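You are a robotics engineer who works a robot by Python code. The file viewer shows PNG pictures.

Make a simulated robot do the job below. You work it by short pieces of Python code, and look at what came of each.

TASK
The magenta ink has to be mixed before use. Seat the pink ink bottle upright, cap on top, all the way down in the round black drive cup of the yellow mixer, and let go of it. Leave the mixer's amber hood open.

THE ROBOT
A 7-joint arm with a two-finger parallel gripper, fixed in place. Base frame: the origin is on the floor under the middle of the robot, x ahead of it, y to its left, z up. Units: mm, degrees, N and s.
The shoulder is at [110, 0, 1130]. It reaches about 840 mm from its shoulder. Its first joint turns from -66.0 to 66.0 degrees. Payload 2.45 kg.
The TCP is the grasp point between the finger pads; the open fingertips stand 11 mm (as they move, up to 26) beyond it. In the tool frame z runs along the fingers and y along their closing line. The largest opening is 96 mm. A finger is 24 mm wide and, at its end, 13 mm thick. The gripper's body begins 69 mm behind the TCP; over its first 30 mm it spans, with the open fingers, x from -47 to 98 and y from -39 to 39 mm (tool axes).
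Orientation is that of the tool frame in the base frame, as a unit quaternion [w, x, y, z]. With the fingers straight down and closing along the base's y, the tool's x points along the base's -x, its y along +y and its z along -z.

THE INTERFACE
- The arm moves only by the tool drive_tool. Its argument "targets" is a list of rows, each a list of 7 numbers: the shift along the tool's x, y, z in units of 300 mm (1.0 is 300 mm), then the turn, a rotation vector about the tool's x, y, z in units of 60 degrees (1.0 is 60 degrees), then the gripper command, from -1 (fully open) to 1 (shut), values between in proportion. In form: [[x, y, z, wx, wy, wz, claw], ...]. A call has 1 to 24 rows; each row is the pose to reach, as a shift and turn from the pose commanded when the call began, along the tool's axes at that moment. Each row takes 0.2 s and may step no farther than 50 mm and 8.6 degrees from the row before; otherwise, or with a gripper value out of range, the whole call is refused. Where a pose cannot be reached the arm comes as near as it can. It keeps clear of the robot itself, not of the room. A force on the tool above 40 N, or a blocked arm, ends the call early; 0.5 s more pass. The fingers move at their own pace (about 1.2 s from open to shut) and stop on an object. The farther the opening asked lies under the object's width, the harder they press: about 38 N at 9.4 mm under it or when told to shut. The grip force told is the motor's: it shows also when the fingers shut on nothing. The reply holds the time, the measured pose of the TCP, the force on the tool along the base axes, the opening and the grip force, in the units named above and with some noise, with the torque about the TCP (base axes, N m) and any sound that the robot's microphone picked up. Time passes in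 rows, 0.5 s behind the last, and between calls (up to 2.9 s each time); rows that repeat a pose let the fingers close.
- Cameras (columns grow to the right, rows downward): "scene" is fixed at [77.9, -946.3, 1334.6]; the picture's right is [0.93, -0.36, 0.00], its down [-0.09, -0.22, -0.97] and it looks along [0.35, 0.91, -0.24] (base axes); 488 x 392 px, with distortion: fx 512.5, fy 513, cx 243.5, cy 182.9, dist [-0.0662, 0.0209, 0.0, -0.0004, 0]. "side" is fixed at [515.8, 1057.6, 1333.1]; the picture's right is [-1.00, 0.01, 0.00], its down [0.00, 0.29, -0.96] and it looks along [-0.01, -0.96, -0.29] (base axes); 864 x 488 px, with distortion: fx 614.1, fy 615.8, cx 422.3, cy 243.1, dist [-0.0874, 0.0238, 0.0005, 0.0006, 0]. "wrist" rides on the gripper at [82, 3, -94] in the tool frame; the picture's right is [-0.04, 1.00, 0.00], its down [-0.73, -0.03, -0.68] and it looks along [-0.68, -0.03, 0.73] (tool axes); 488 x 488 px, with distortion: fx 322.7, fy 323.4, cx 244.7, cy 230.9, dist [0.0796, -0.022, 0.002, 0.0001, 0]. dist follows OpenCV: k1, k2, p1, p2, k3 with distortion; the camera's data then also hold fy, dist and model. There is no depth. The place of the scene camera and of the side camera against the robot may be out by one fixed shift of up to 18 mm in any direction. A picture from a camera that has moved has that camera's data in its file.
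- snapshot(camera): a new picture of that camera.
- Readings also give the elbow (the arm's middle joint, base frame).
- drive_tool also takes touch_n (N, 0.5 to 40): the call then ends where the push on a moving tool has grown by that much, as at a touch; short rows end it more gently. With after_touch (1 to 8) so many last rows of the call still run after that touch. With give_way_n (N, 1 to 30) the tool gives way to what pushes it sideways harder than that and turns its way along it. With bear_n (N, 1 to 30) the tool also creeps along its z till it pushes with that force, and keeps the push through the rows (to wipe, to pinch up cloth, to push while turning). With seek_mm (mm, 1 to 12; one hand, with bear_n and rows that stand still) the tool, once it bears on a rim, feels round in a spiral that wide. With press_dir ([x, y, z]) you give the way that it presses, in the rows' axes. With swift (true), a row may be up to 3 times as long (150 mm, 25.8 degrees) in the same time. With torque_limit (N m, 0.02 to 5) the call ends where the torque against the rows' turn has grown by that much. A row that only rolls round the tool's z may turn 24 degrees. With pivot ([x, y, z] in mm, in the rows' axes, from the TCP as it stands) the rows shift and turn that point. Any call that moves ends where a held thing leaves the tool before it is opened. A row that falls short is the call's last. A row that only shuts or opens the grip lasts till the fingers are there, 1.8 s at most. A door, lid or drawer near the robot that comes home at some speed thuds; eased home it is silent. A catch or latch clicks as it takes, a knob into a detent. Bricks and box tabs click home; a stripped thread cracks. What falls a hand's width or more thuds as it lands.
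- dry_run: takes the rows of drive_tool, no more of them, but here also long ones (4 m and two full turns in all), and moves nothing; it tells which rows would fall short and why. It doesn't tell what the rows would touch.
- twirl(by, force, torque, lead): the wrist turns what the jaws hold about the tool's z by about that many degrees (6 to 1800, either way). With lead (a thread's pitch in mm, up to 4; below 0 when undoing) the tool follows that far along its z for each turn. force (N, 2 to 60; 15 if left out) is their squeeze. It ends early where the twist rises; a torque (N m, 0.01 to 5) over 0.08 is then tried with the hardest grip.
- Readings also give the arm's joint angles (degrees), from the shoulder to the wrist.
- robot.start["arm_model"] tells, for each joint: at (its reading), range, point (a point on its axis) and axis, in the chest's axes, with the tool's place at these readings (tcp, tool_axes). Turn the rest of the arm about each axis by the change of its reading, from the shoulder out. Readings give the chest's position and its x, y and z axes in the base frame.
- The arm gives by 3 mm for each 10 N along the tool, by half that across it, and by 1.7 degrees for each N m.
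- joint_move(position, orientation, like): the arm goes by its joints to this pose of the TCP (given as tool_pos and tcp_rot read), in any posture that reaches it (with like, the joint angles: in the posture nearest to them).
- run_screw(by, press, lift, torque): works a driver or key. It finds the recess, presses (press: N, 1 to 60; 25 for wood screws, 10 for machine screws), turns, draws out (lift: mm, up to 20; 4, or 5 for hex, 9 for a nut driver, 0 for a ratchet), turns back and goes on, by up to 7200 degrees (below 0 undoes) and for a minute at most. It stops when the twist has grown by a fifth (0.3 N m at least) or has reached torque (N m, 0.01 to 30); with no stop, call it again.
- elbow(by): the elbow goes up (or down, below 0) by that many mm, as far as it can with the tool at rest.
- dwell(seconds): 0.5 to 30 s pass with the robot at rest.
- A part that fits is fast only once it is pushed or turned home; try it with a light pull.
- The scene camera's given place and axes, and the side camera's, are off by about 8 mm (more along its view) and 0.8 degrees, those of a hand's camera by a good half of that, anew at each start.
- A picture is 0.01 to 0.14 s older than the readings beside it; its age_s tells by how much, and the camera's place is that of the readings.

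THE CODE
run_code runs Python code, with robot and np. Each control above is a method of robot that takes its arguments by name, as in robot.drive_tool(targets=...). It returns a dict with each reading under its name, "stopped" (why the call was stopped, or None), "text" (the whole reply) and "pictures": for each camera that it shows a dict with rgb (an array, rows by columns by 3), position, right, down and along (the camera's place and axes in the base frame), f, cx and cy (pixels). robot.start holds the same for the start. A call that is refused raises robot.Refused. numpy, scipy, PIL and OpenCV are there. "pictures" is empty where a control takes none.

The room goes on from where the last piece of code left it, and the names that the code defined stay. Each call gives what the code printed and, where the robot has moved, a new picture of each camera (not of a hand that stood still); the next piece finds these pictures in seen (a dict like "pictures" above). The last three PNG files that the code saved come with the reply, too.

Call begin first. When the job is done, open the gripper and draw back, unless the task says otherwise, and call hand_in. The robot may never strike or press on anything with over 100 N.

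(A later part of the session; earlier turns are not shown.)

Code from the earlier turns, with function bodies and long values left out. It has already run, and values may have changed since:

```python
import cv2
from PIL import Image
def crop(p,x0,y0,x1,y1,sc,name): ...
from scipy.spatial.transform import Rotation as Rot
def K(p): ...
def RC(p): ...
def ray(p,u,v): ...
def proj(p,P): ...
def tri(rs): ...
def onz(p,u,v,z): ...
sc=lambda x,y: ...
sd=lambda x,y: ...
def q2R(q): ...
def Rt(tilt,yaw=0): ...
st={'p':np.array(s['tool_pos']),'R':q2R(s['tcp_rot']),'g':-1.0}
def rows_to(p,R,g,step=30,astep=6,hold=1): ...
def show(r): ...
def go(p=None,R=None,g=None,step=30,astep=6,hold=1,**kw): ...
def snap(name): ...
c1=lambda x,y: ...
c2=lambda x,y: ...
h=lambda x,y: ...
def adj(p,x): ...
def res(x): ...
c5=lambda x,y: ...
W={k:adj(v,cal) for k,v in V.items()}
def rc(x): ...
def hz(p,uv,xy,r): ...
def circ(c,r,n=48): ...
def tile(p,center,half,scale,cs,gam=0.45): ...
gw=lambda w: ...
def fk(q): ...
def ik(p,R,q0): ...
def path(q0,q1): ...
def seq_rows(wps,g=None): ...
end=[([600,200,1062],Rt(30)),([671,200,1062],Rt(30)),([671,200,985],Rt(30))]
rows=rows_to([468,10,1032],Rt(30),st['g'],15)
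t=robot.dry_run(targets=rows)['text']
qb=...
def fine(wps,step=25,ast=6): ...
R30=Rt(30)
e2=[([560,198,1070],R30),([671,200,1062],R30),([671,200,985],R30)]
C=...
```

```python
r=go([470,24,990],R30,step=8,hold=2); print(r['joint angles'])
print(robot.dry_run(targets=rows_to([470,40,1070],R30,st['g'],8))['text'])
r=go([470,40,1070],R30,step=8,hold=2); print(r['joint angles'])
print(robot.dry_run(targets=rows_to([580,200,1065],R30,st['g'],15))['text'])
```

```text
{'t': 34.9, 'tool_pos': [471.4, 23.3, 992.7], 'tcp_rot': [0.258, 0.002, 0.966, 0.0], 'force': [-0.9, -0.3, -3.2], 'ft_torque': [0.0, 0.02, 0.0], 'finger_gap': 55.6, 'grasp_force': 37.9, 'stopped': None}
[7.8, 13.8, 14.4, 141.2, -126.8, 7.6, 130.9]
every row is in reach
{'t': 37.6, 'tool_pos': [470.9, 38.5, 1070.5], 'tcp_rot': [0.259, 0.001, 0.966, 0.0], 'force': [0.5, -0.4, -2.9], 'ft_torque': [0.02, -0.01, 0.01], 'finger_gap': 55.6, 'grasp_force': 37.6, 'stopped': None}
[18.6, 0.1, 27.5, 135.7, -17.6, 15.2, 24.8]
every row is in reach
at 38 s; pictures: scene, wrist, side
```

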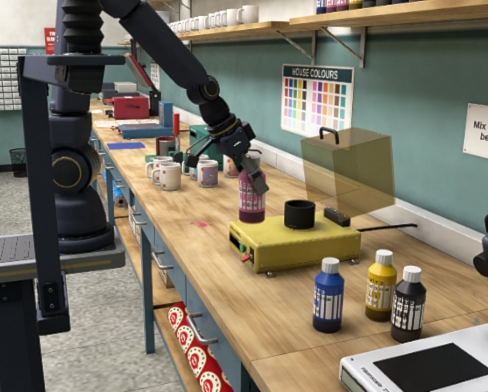

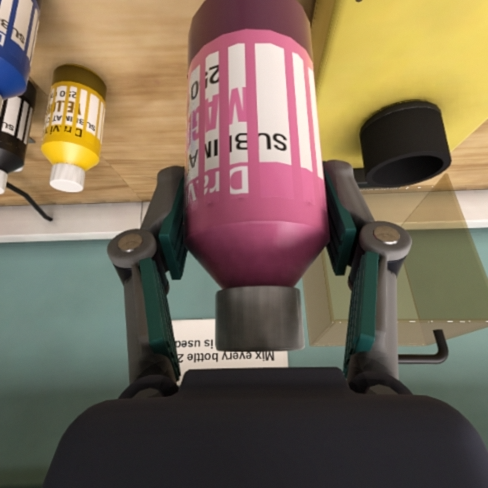

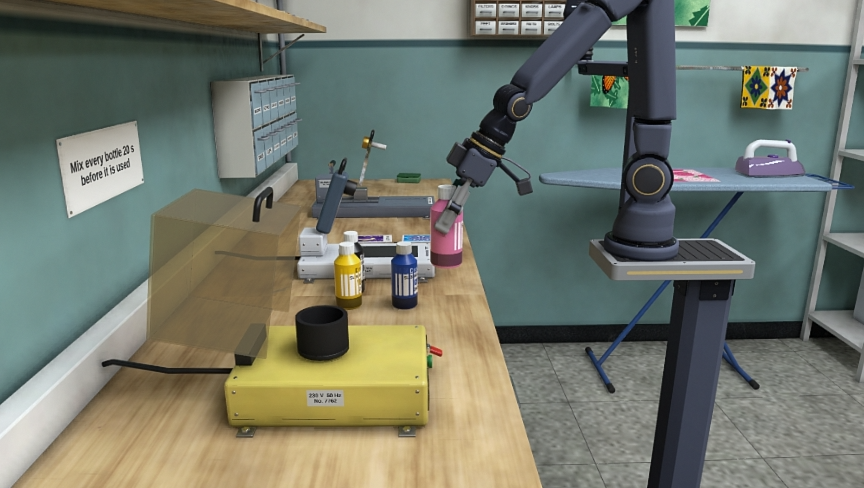

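```python
r=go([590,200,1065],R30,step=15,hold=1); print(r['joint angles'])
if not r['stopped'] and abs(r['tool_pos'][1]-200)<5:
    r=go([671,200,1055],R30,step=10,hold=3,touch_n=4); print(r['text'])
A={c:robot.snapshot(camera=c)['pictures'][c] for c in ['scene','side','wrist']}
crop(A['scene'],240,100,380,260,6,'a.png'); crop(A['side'],240,190,420,380,5,'b.png')
```

```text
{'t': 40.8, 'tool_pos': [591.3, 200.7, 1064.9], 'tcp_rot': [0.259, 0.001, 0.966, -0.001], 'force': [0.7, 0.0, -2.7], 'ft_torque': [0.0, -0.02, -0.01], 'finger_gap': 55.6, 'grasp_force': 38.0, 'stopped': None}
[-9.6, 28.3, 24.8, 100.0, -47.5, 35.8, 64.2]
{'t': 44.9, 'tool_pos': [672.4, 200.1, 1056.2], 'tcp_rot': [0.26, 0.001, 0.966, 0.0], 'force': [0.1, -0.9, -3.8], 'ft_torque': [0.04, 0.01, -0.01], 'finger_gap': 55.6, 'grasp_force': 38.2, 'stopped': None}
t: 44.9
tool_pos: [672.4, 200.1, 1056.2]
tcp_rot: [0.26, 0.001, 0.966, 0.0]
force: [0.1, -0.9, -3.8]
mean force: [-0.05, 0.09, -2.58]
ft_torque: [0.04, 0.01, -0.01]
finger_gap: 55.6
grasp_force: 38.2
joint angles: [-8.1, 40.8, 25.0, 80.6, -45.2, 40.8, 53.6]
elbow: [336.4, 45.2, 1357.0]
joints allow a turn about the tool's z of: [180.0, -240.0]
chest position: [110.0, 0.7, 1130.1]
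chest axes: [[1.0, 0.0, 0.0], [0.0, 1.0, 0.0], [0.0, 0.0, 1.0]]
at 45 s; pictures: scene, wrist, side, a.png, b.png
```

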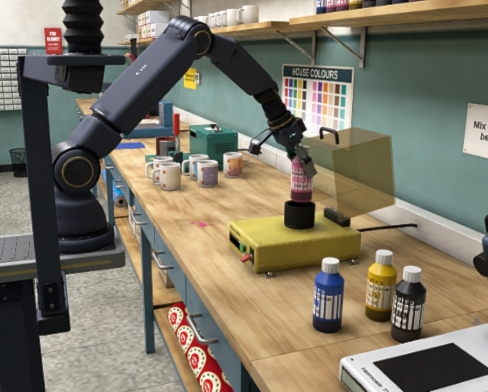

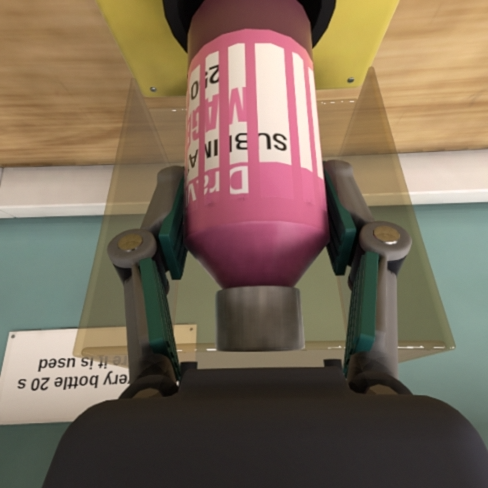

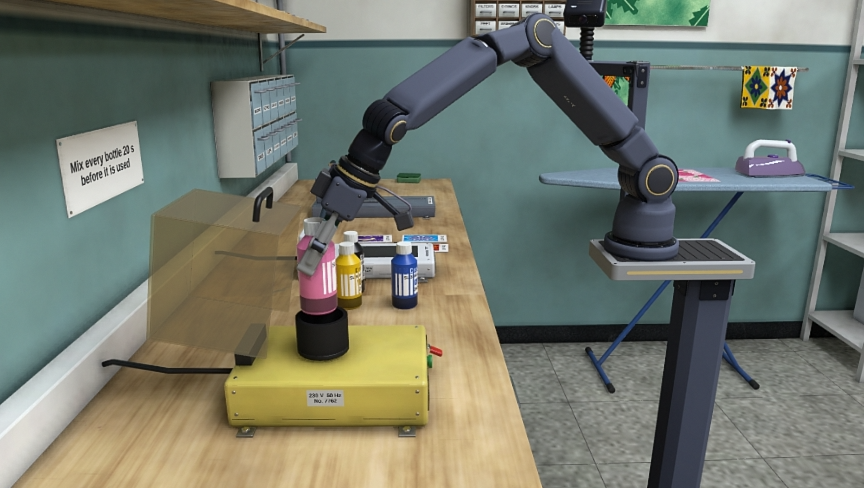

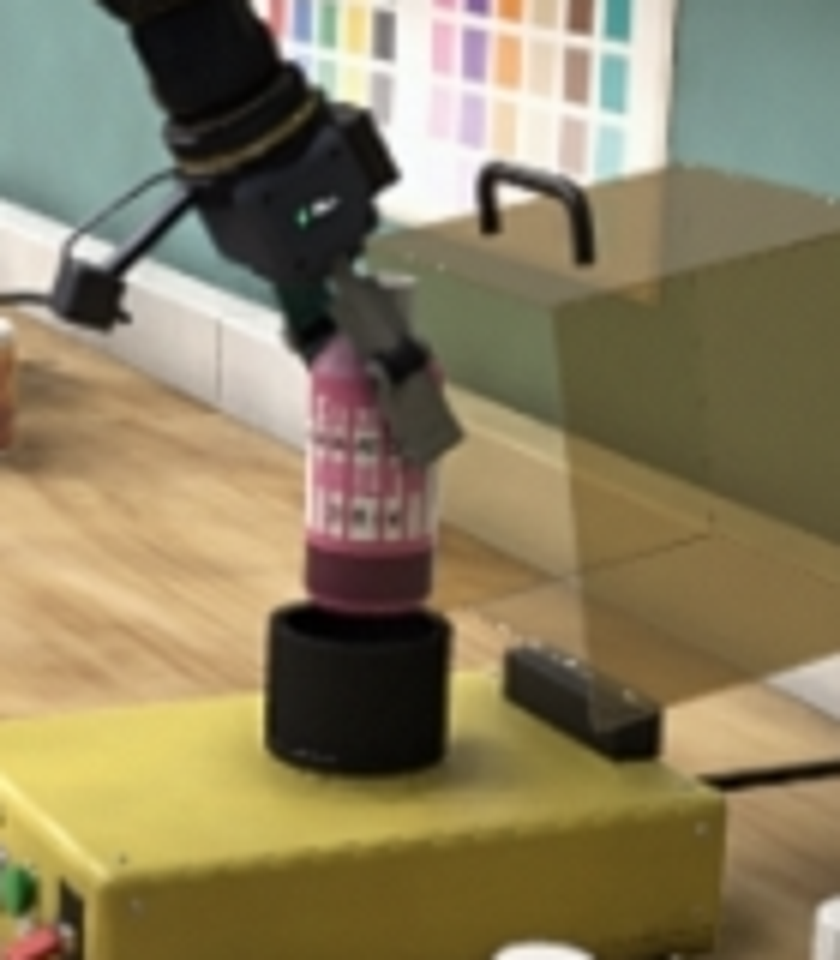

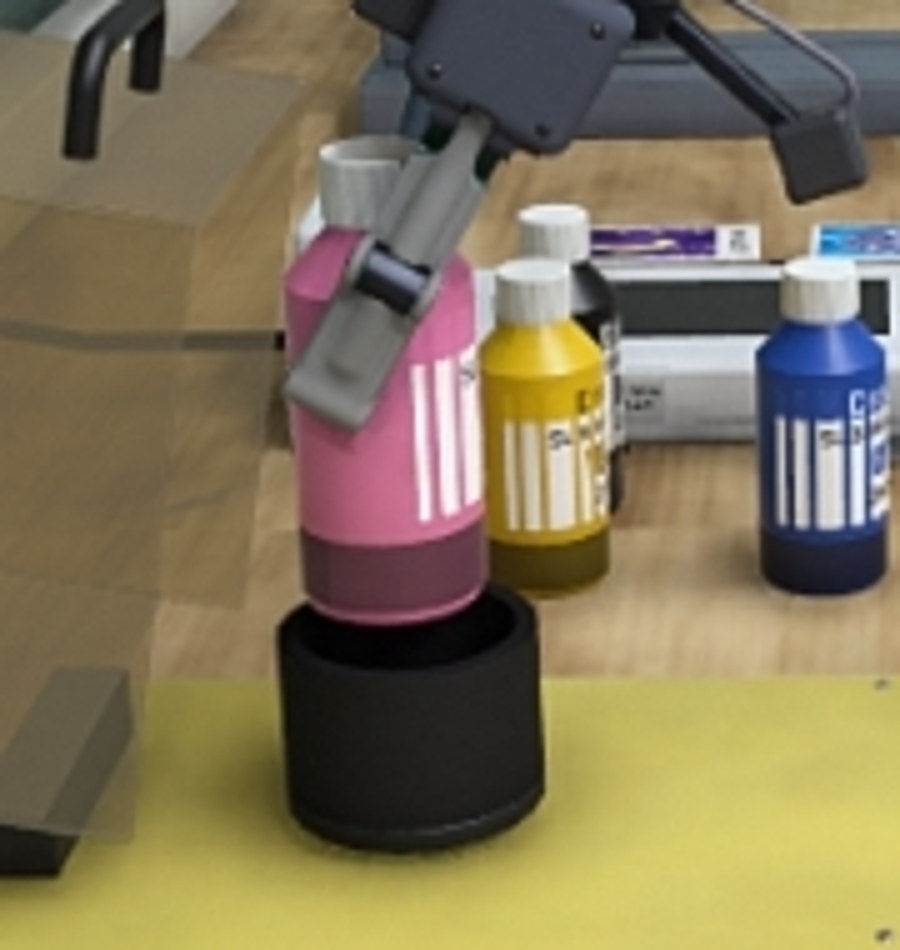

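```python
r=go([668,200,1050],R30,hold=2,touch_n=4)
r=go([668,200,1020],R30,step=5,hold=2,touch_n=4)
if not r['stopped']:
    r=go([668,200,976],R30,step=2,hold=0,touch_n=4)
r=robot.dwell(seconds=1); print(r['text'])
A={c:robot.snapshot(camera=c)['pictures'][c] for c in ['scene','side','wrist']}
crop(A['scene'],240,100,380,260,6,'a.png'); crop(A['side'],240,190,420,380,5,'b.png')
```

```text
{'t': 45.6, 'tool_pos': [670.3, 200.5, 1050.7], 'tcp_rot': [0.26, 0.002, 0.966, 0.0], 'force': [0.3, -0.2, -2.0], 'ft_torque': [0.0, 0.0, -0.01], 'finger_gap': 55.6, 'grasp_force': 37.6, 'stopped': None}
{'t': 47.4, 'tool_pos': [668.0, 198.5, 1022.4], 'tcp_rot': [0.259, 0.001, 0.966, -0.001], 'force': [-0.3, 0.3, -3.0], 'ft_torque': [0.03, 0.01, 0.01], 'finger_gap': 55.6, 'grasp_force': 38.5, 'stopped': None}
t: 51.0
tool_pos: [668.8, 198.7, 995.2]
tcp_rot: [0.259, 0.001, 0.966, -0.001]
force: [0.3, 0.0, -2.4]
ft_torque: [0.01, -0.02, 0.0]
finger_gap: 55.6
grasp_force: 38.0
joint angles: [-11.6, 44.8, 19.1, 84.9, -49.9, 32.4, 60.8]
elbow: [347.2, 59.2, 1338.4]
joints allow a turn about the tool's z of: [190.0, -240.0]
chest position: [109.9, 0.7, 1130.1]
chest axes: [[1.0, 0.0, 0.0], [0.0, 1.0, 0.0], [0.0, 0.0, 1.0]]
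stopped in row 15: the force on the tool changed by as much as was asked; the commanded pose now lies on the row's line, as far along as the tool got
t: 52.0
tool_pos: [667.6, 199.6, 996.5]
tcp_rot: [0.26, 0.001, 0.966, 0.0]
force: [-0.5, 0.0, -3.1]
mean force: [-0.07, -0.31, -2.93]
ft_torque: [0.02, -0.02, 0.0]
finger_gap: 55.6
grasp_force: 37.5
joint angles: [-11.7, 44.7, 19.0, 85.0, -49.9, 32.4, 60.9]
elbow: [349.4, 59.7, 1342.1]
chest position: [109.9, 0.7, 1130.1]
chest axes: [[1.0, 0.0, 0.0], [0.0, 1.0, 0.0], [0.0, 0.0, 1.0]]
at 52 s; pictures: scene, wrist, side, a.png, b.png
```

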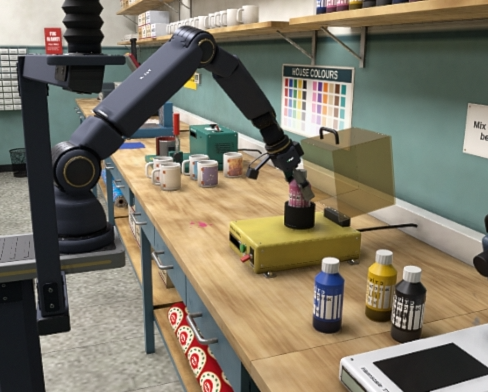

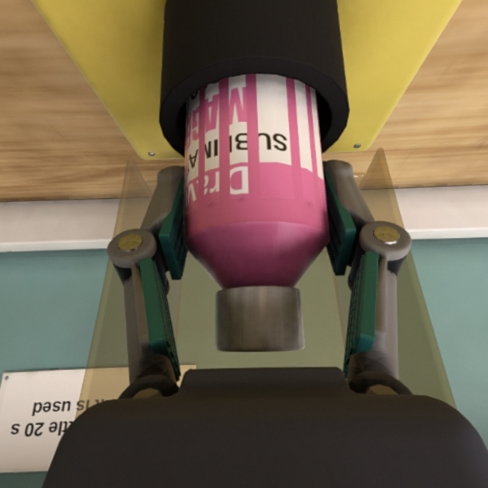

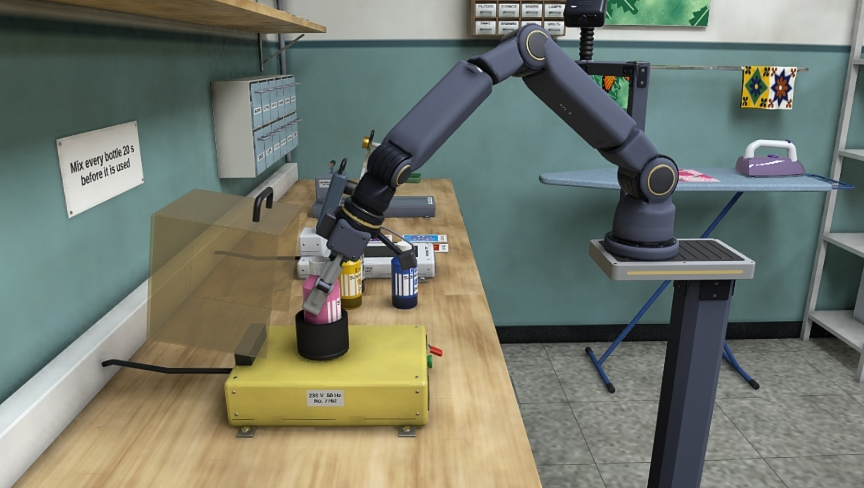

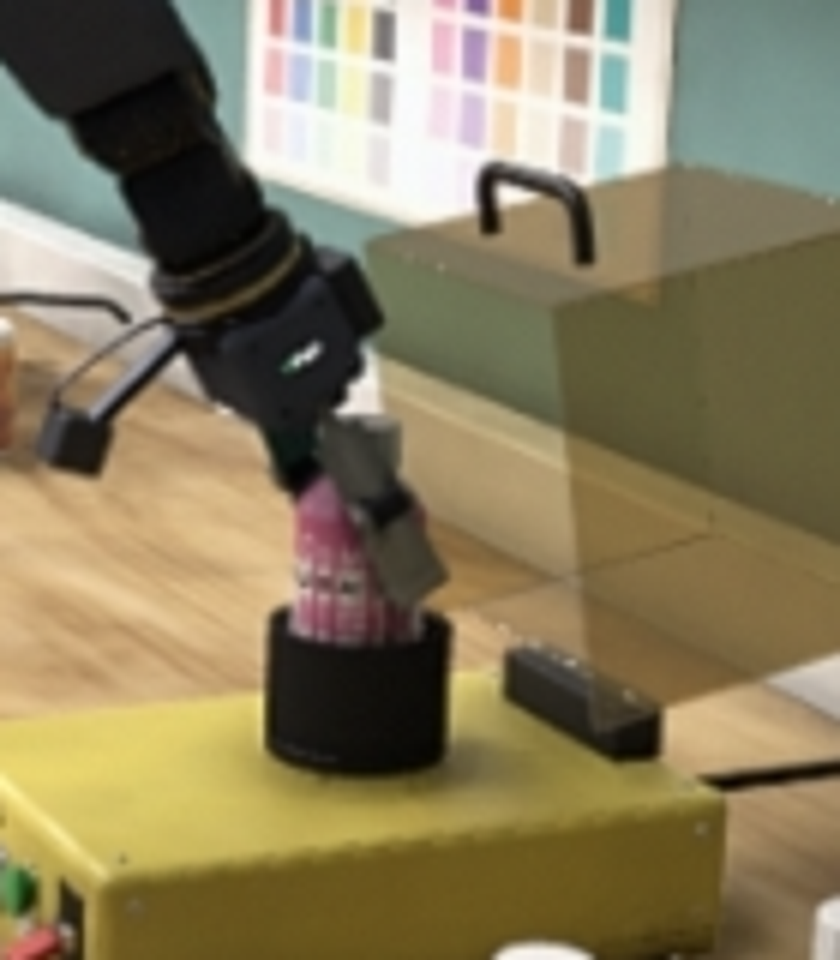

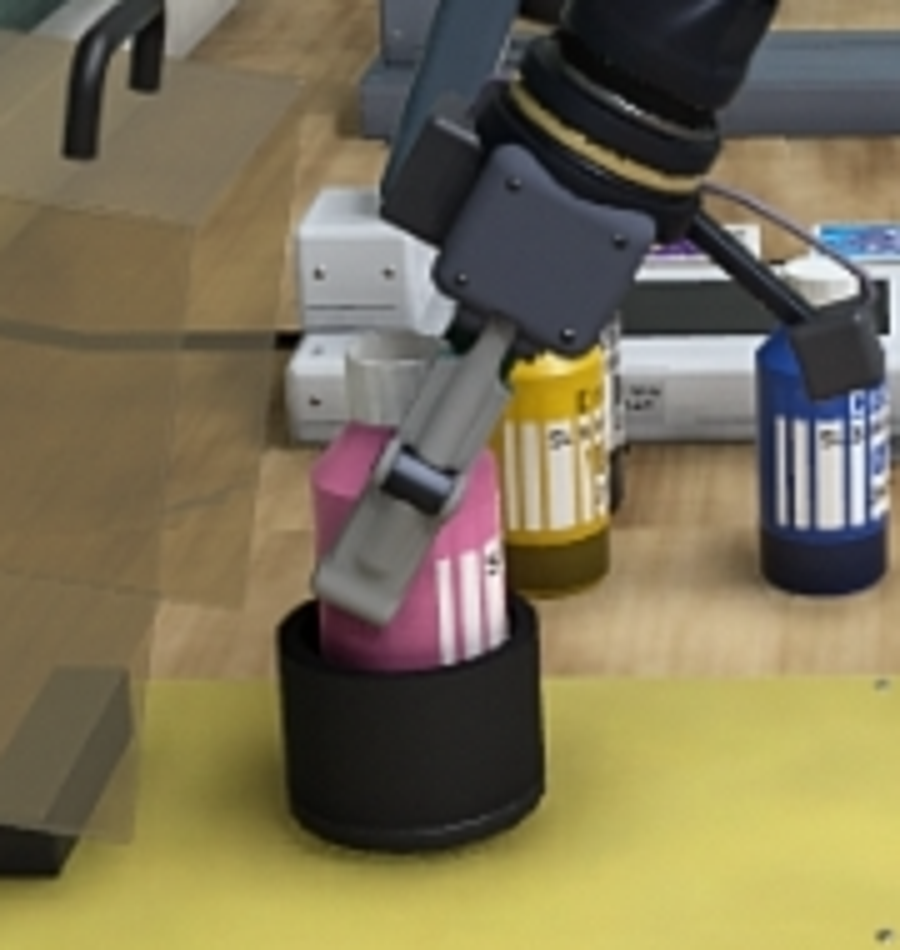

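```python
st['p']=np.array(r['tool_pos']); st['R']=R30
base=st['p'].copy()
for dz in [1.5,3,4.5,6,7.5,9,10.5,12]:
    r=go([669,200,base[2]-dz],R30,hold=3)
    print('   mean',r.get('mean force'))
    if r['stopped'] or r['mean force'][2]>7: break
```

```text
{'t': 52.9, 'tool_pos': [669.9, 199.6, 994.9], 'tcp_rot': [0.26, 0.001, 0.966, 0.0], 'force': [-0.3, -0.5, -0.7], 'ft_torque': [0.02, 0.01, -0.02], 'finger_gap': 55.6, 'grasp_force': 38.1, 'stopped': None}
   mean [-0.46, -0.48, -0.82]
{'t': 53.8, 'tool_pos': [669.9, 199.5, 994.9], 'tcp_rot': [0.26, 0.002, 0.966, 0.0], 'force': [-2.0, -1.2, 3.4], 'ft_torque': [0.03, 0.03, -0.02], 'finger_gap': 55.6, 'grasp_force': 37.8, 'stopped': None}
   mean [-1.4, -1.04, 3.65]
{'t': 54.7, 'tool_pos': [669.9, 199.5, 994.9], 'tcp_rot': [0.26, 0.002, 0.966, 0.0], 'force': [-1.3, -1.6, 6.6], 'ft_torque': [0.0, 0.09, 0.0], 'finger_gap': 55.6, 'grasp_force': 37.8, 'stopped': None}
   mean [-1.45, -1.01, 5.48]
{'t': 55.6, 'tool_pos': [669.9, 199.5, 994.9], 'tcp_rot': [0.26, 0.002, 0.966, 0.0], 'force': [-1.2, -1.7, 8.0], 'ft_torque': [0.03, 0.12, -0.03], 'finger_gap': 55.6, 'grasp_force': 37.5, 'stopped': None}
   mean [-1.5, -1.7, 7.05]
at 56 s; pictures: scene, wrist, side
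```

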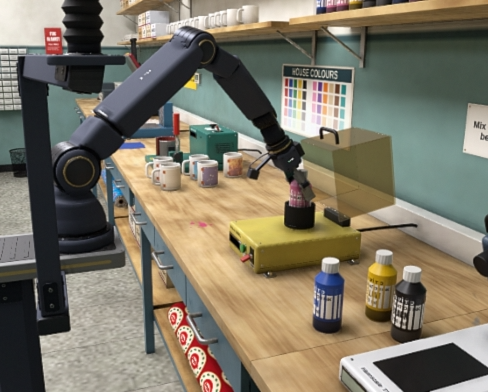

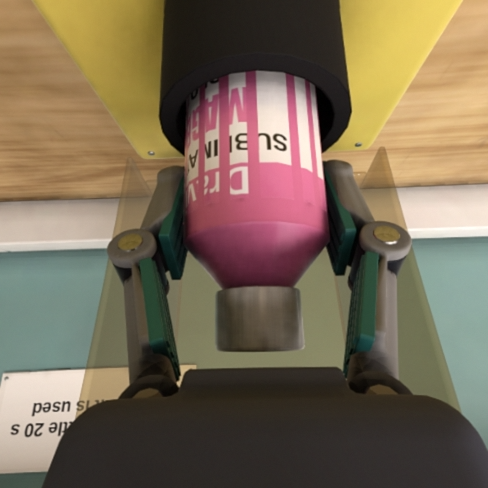

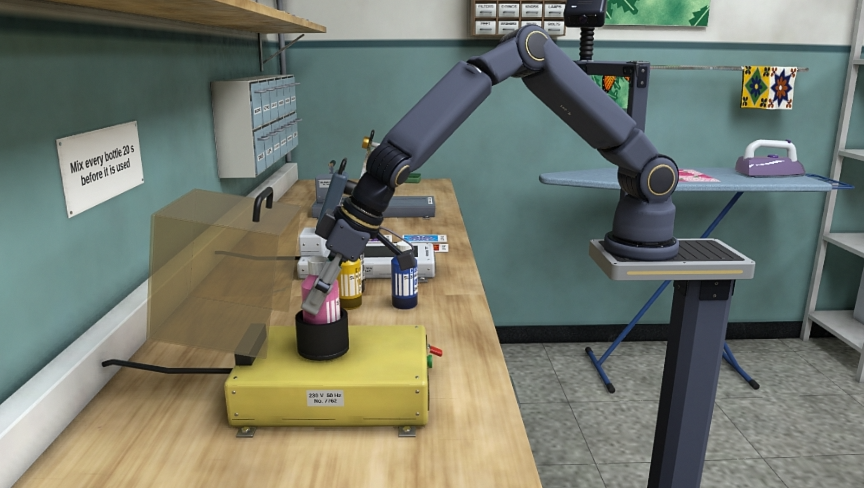

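```python
cc=[671.0,200]
def tile2(p,center,half,scale,cs):
    u,v=proj(p,center)[0]; x0=int(u-half);y0=int(v-half)
    g=cv2.GaussianBlur(p['rgb'].astype(np.float32).mean(2),(0,0),0.7)[y0:y0+2*half,x0:x0+2*half]
    g=cv2.resize(np.clip(g*7,0,255),None,fx=scale,fy=scale,interpolation=cv2.INTER_CUBIC).clip(0,255).astype(np.uint8)
    im=np.dstack([g]*3).copy()
    for c,r_,col in cs:
        for a,b in proj(p,circ(c,r_,36)): cv2.circle(im,(int((a-x0+.5)*scale),int((b-y0+.5)*scale)),2,col,-1)
    return im
cs=[(cc+[950.5],32.5,(255,0,0)),(cc+[906],32.5,(0,255,0)),(cc+[896],32.5,(0,160,255))]
Image.fromarray(np.hstack([tile2(W[k],cc+[945],40,6,cs) for k in ['w1','w2','w3']])).save('a.png')
```

```text
at 56 s; pictures: a.png
```

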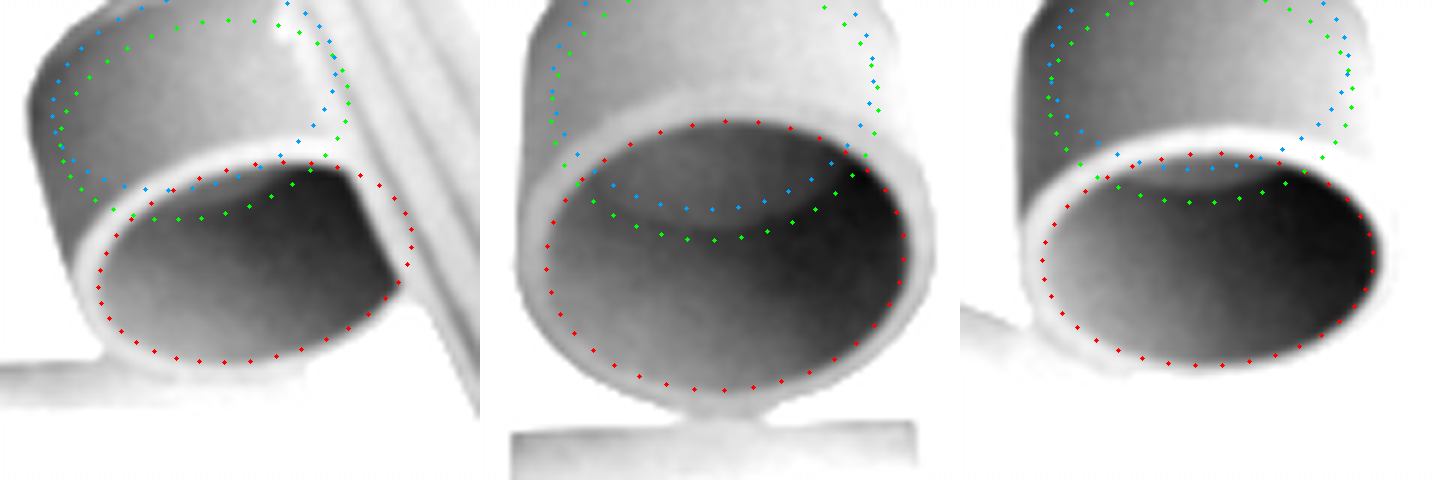

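```python
r=go([669.3,200,base[2]-2.2],R30,hold=3); print(r.get('mean force'))
r=go(g=gw(62),hold=3)
r=go(g=gw(84),hold=3)
r=go(st['p']-90*R30[:,2],step=10,hold=1,touch_n=4)
if not r['stopped']:
    r=go([540,198,1090],step=15,hold=2,g=-1)
r=robot.dwell(seconds=2)
A={c:robot.snapshot(camera=c)['pictures'][c] for c in ['scene','side','wrist']}
crop(A['scene'],210,110,450,350,4,'a.png'); crop(A['side'],240,190,420,380,5,'b.png'); crop(A['wrist'],120,0,380,300,4,'c.png')
```

```text
{'t': 56.5, 'tool_pos': [670.1, 199.8, 995.0], 'tcp_rot': [0.259, 0.001, 0.966, -0.001], 'force': [-1.7, -2.3, 2.7], 'ft_torque': [-0.05, 0.05, -0.02], 'finger_gap': 55.6, 'grasp_force': 38.2, 'stopped': None}
[-1.12, -1.6, 2.85]
{'t': 58.3, 'tool_pos': [669.9, 200.0, 995.0], 'tcp_rot': [0.259, 0.001, 0.966, 0.0], 'force': [-0.7, 0.5, 0.6], 'ft_torque': [0.02, -0.02, 0.02], 'finger_gap': 62.0, 'grasp_force': 0.2, 'stopped': None}
{'t': 59.9, 'tool_pos': [669.9, 200.0, 995.0], 'tcp_rot': [0.259, 0.001, 0.966, 0.0], 'force': [0.3, 0.0, -0.3], 'ft_torque': [-0.01, 0.01, -0.02], 'finger_gap': 84.1, 'grasp_force': 0.0, 'stopped': None}
{'t': 64.1, 'tool_pos': [622.7, 197.8, 1070.9], 'tcp_rot': [0.259, 0.001, 0.966, -0.001], 'force': [-0.5, 0.1, -0.2], 'ft_torque': [0.0, 0.02, -0.01], 'finger_gap': 84.1, 'grasp_force': 0.0, 'stopped': None}
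{'t': 65.8, 'tool_pos': [542.7, 197.0, 1090.6], 'tcp_rot': [0.259, 0.001, 0.966, 0.0], 'force': [0.3, 0.1, -0.2], 'ft_torque': [0.03, -0.02, 0.03], 'finger_gap': 96.1, 'grasp_force': 0.0, 'stopped': None}
at 68 s; pictures: scene, wrist, side, a.png, b.png, c.png
```

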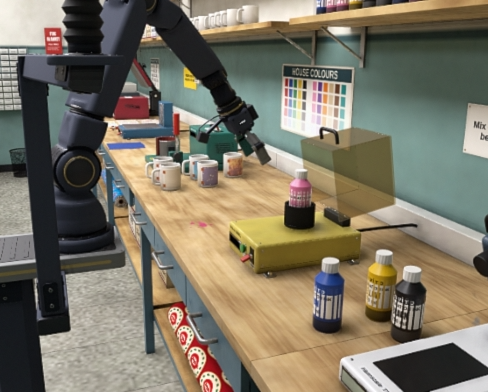

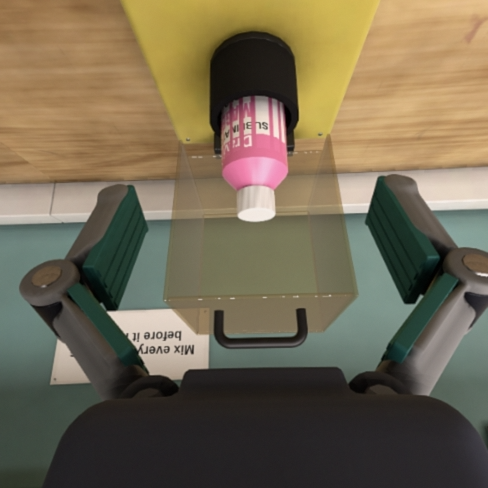

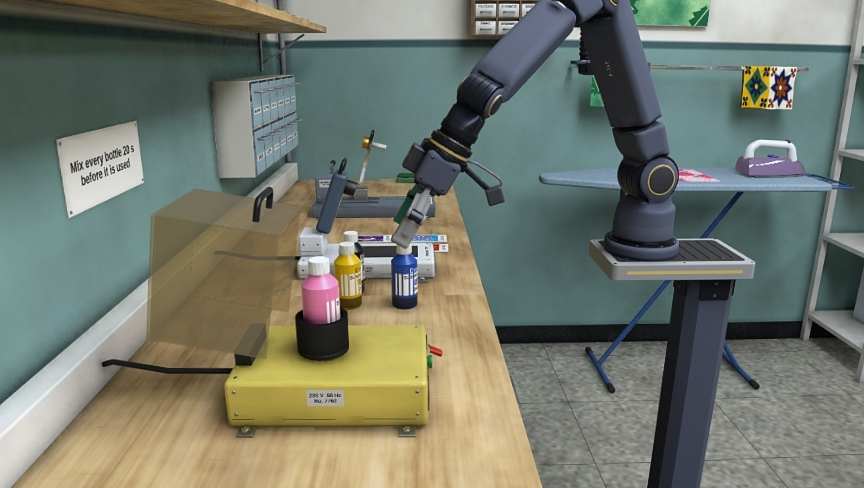

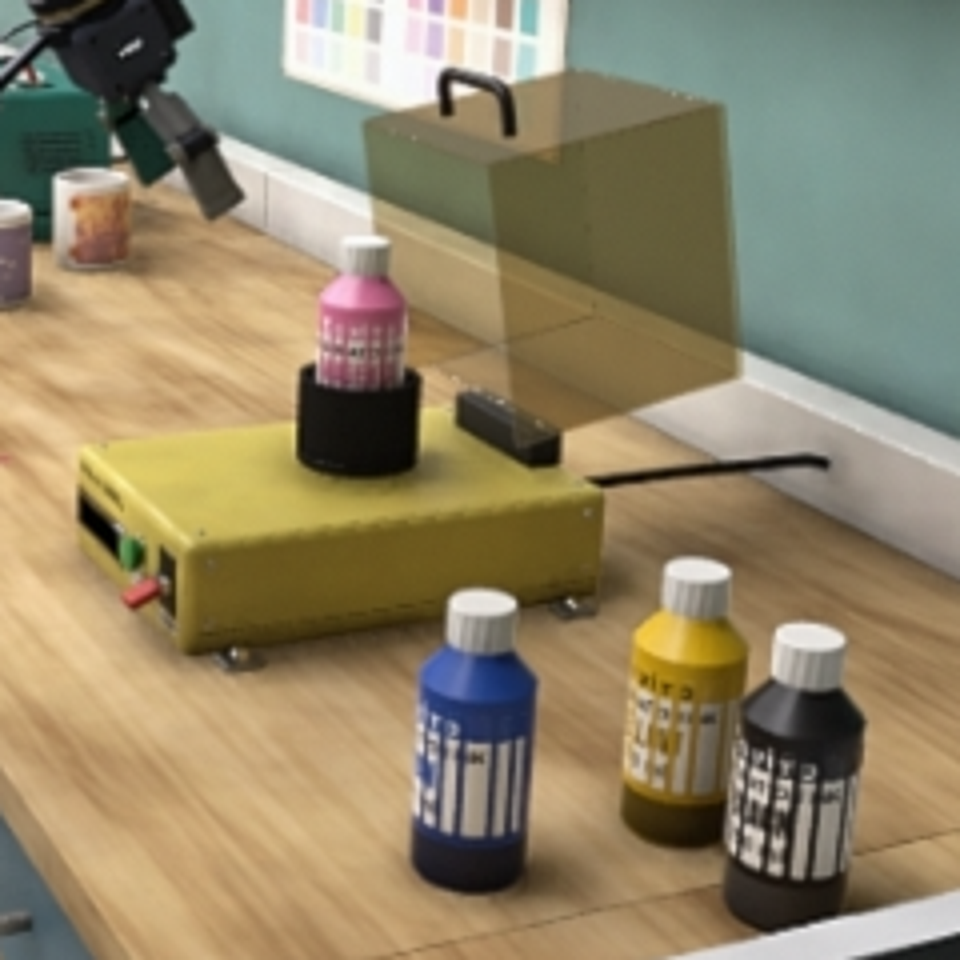

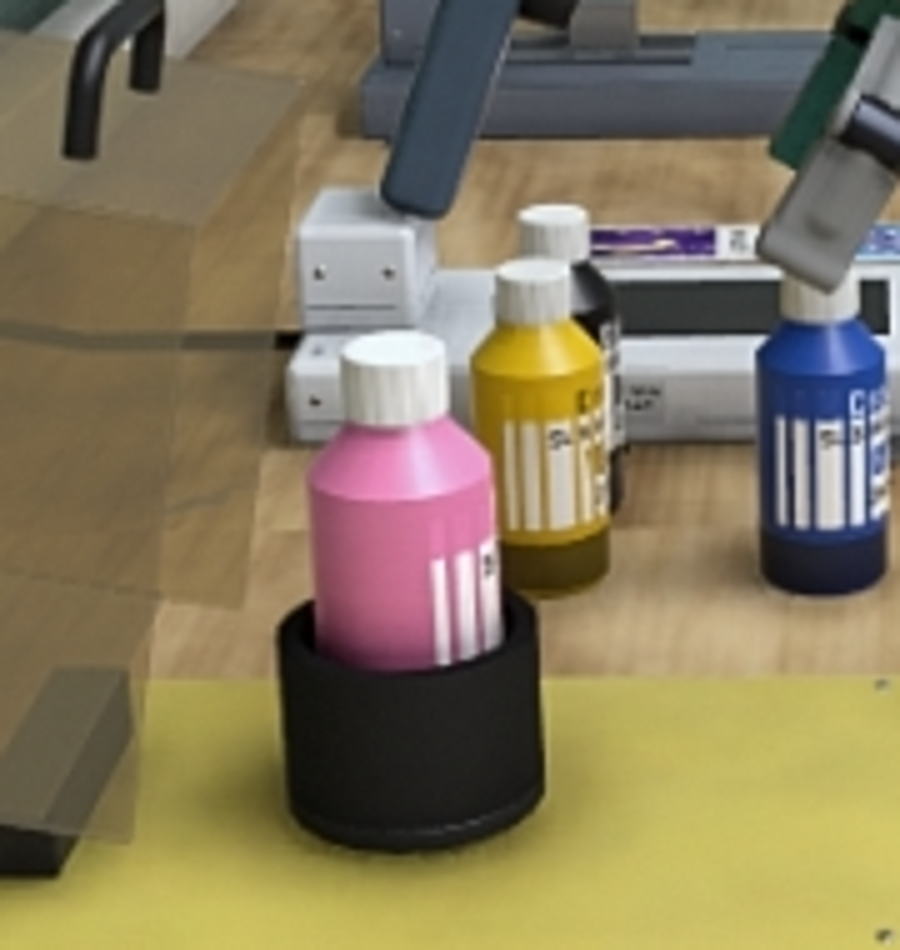

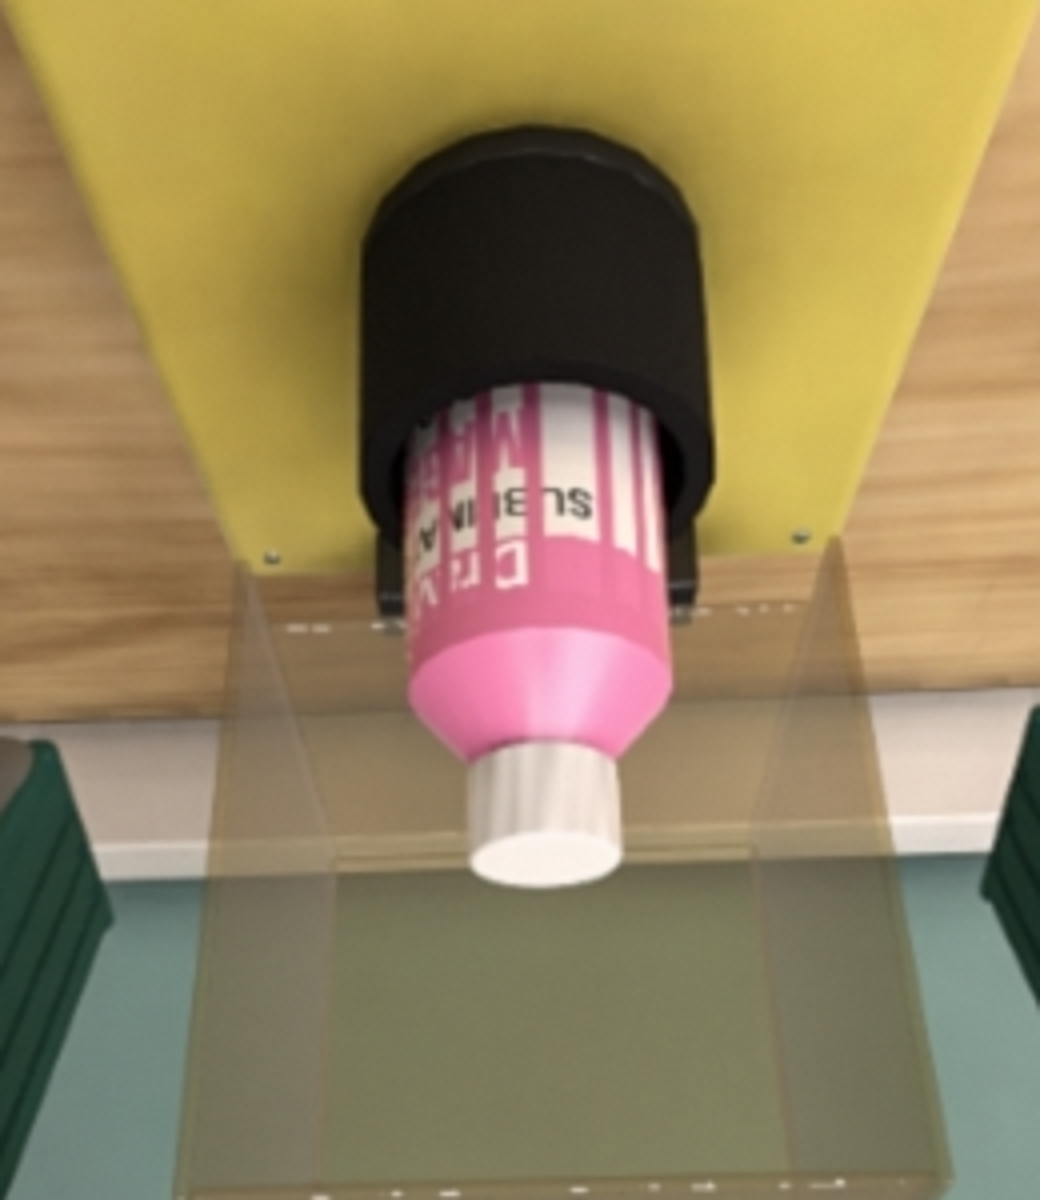

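Request:
hand_in()

```text
Handed in.
```

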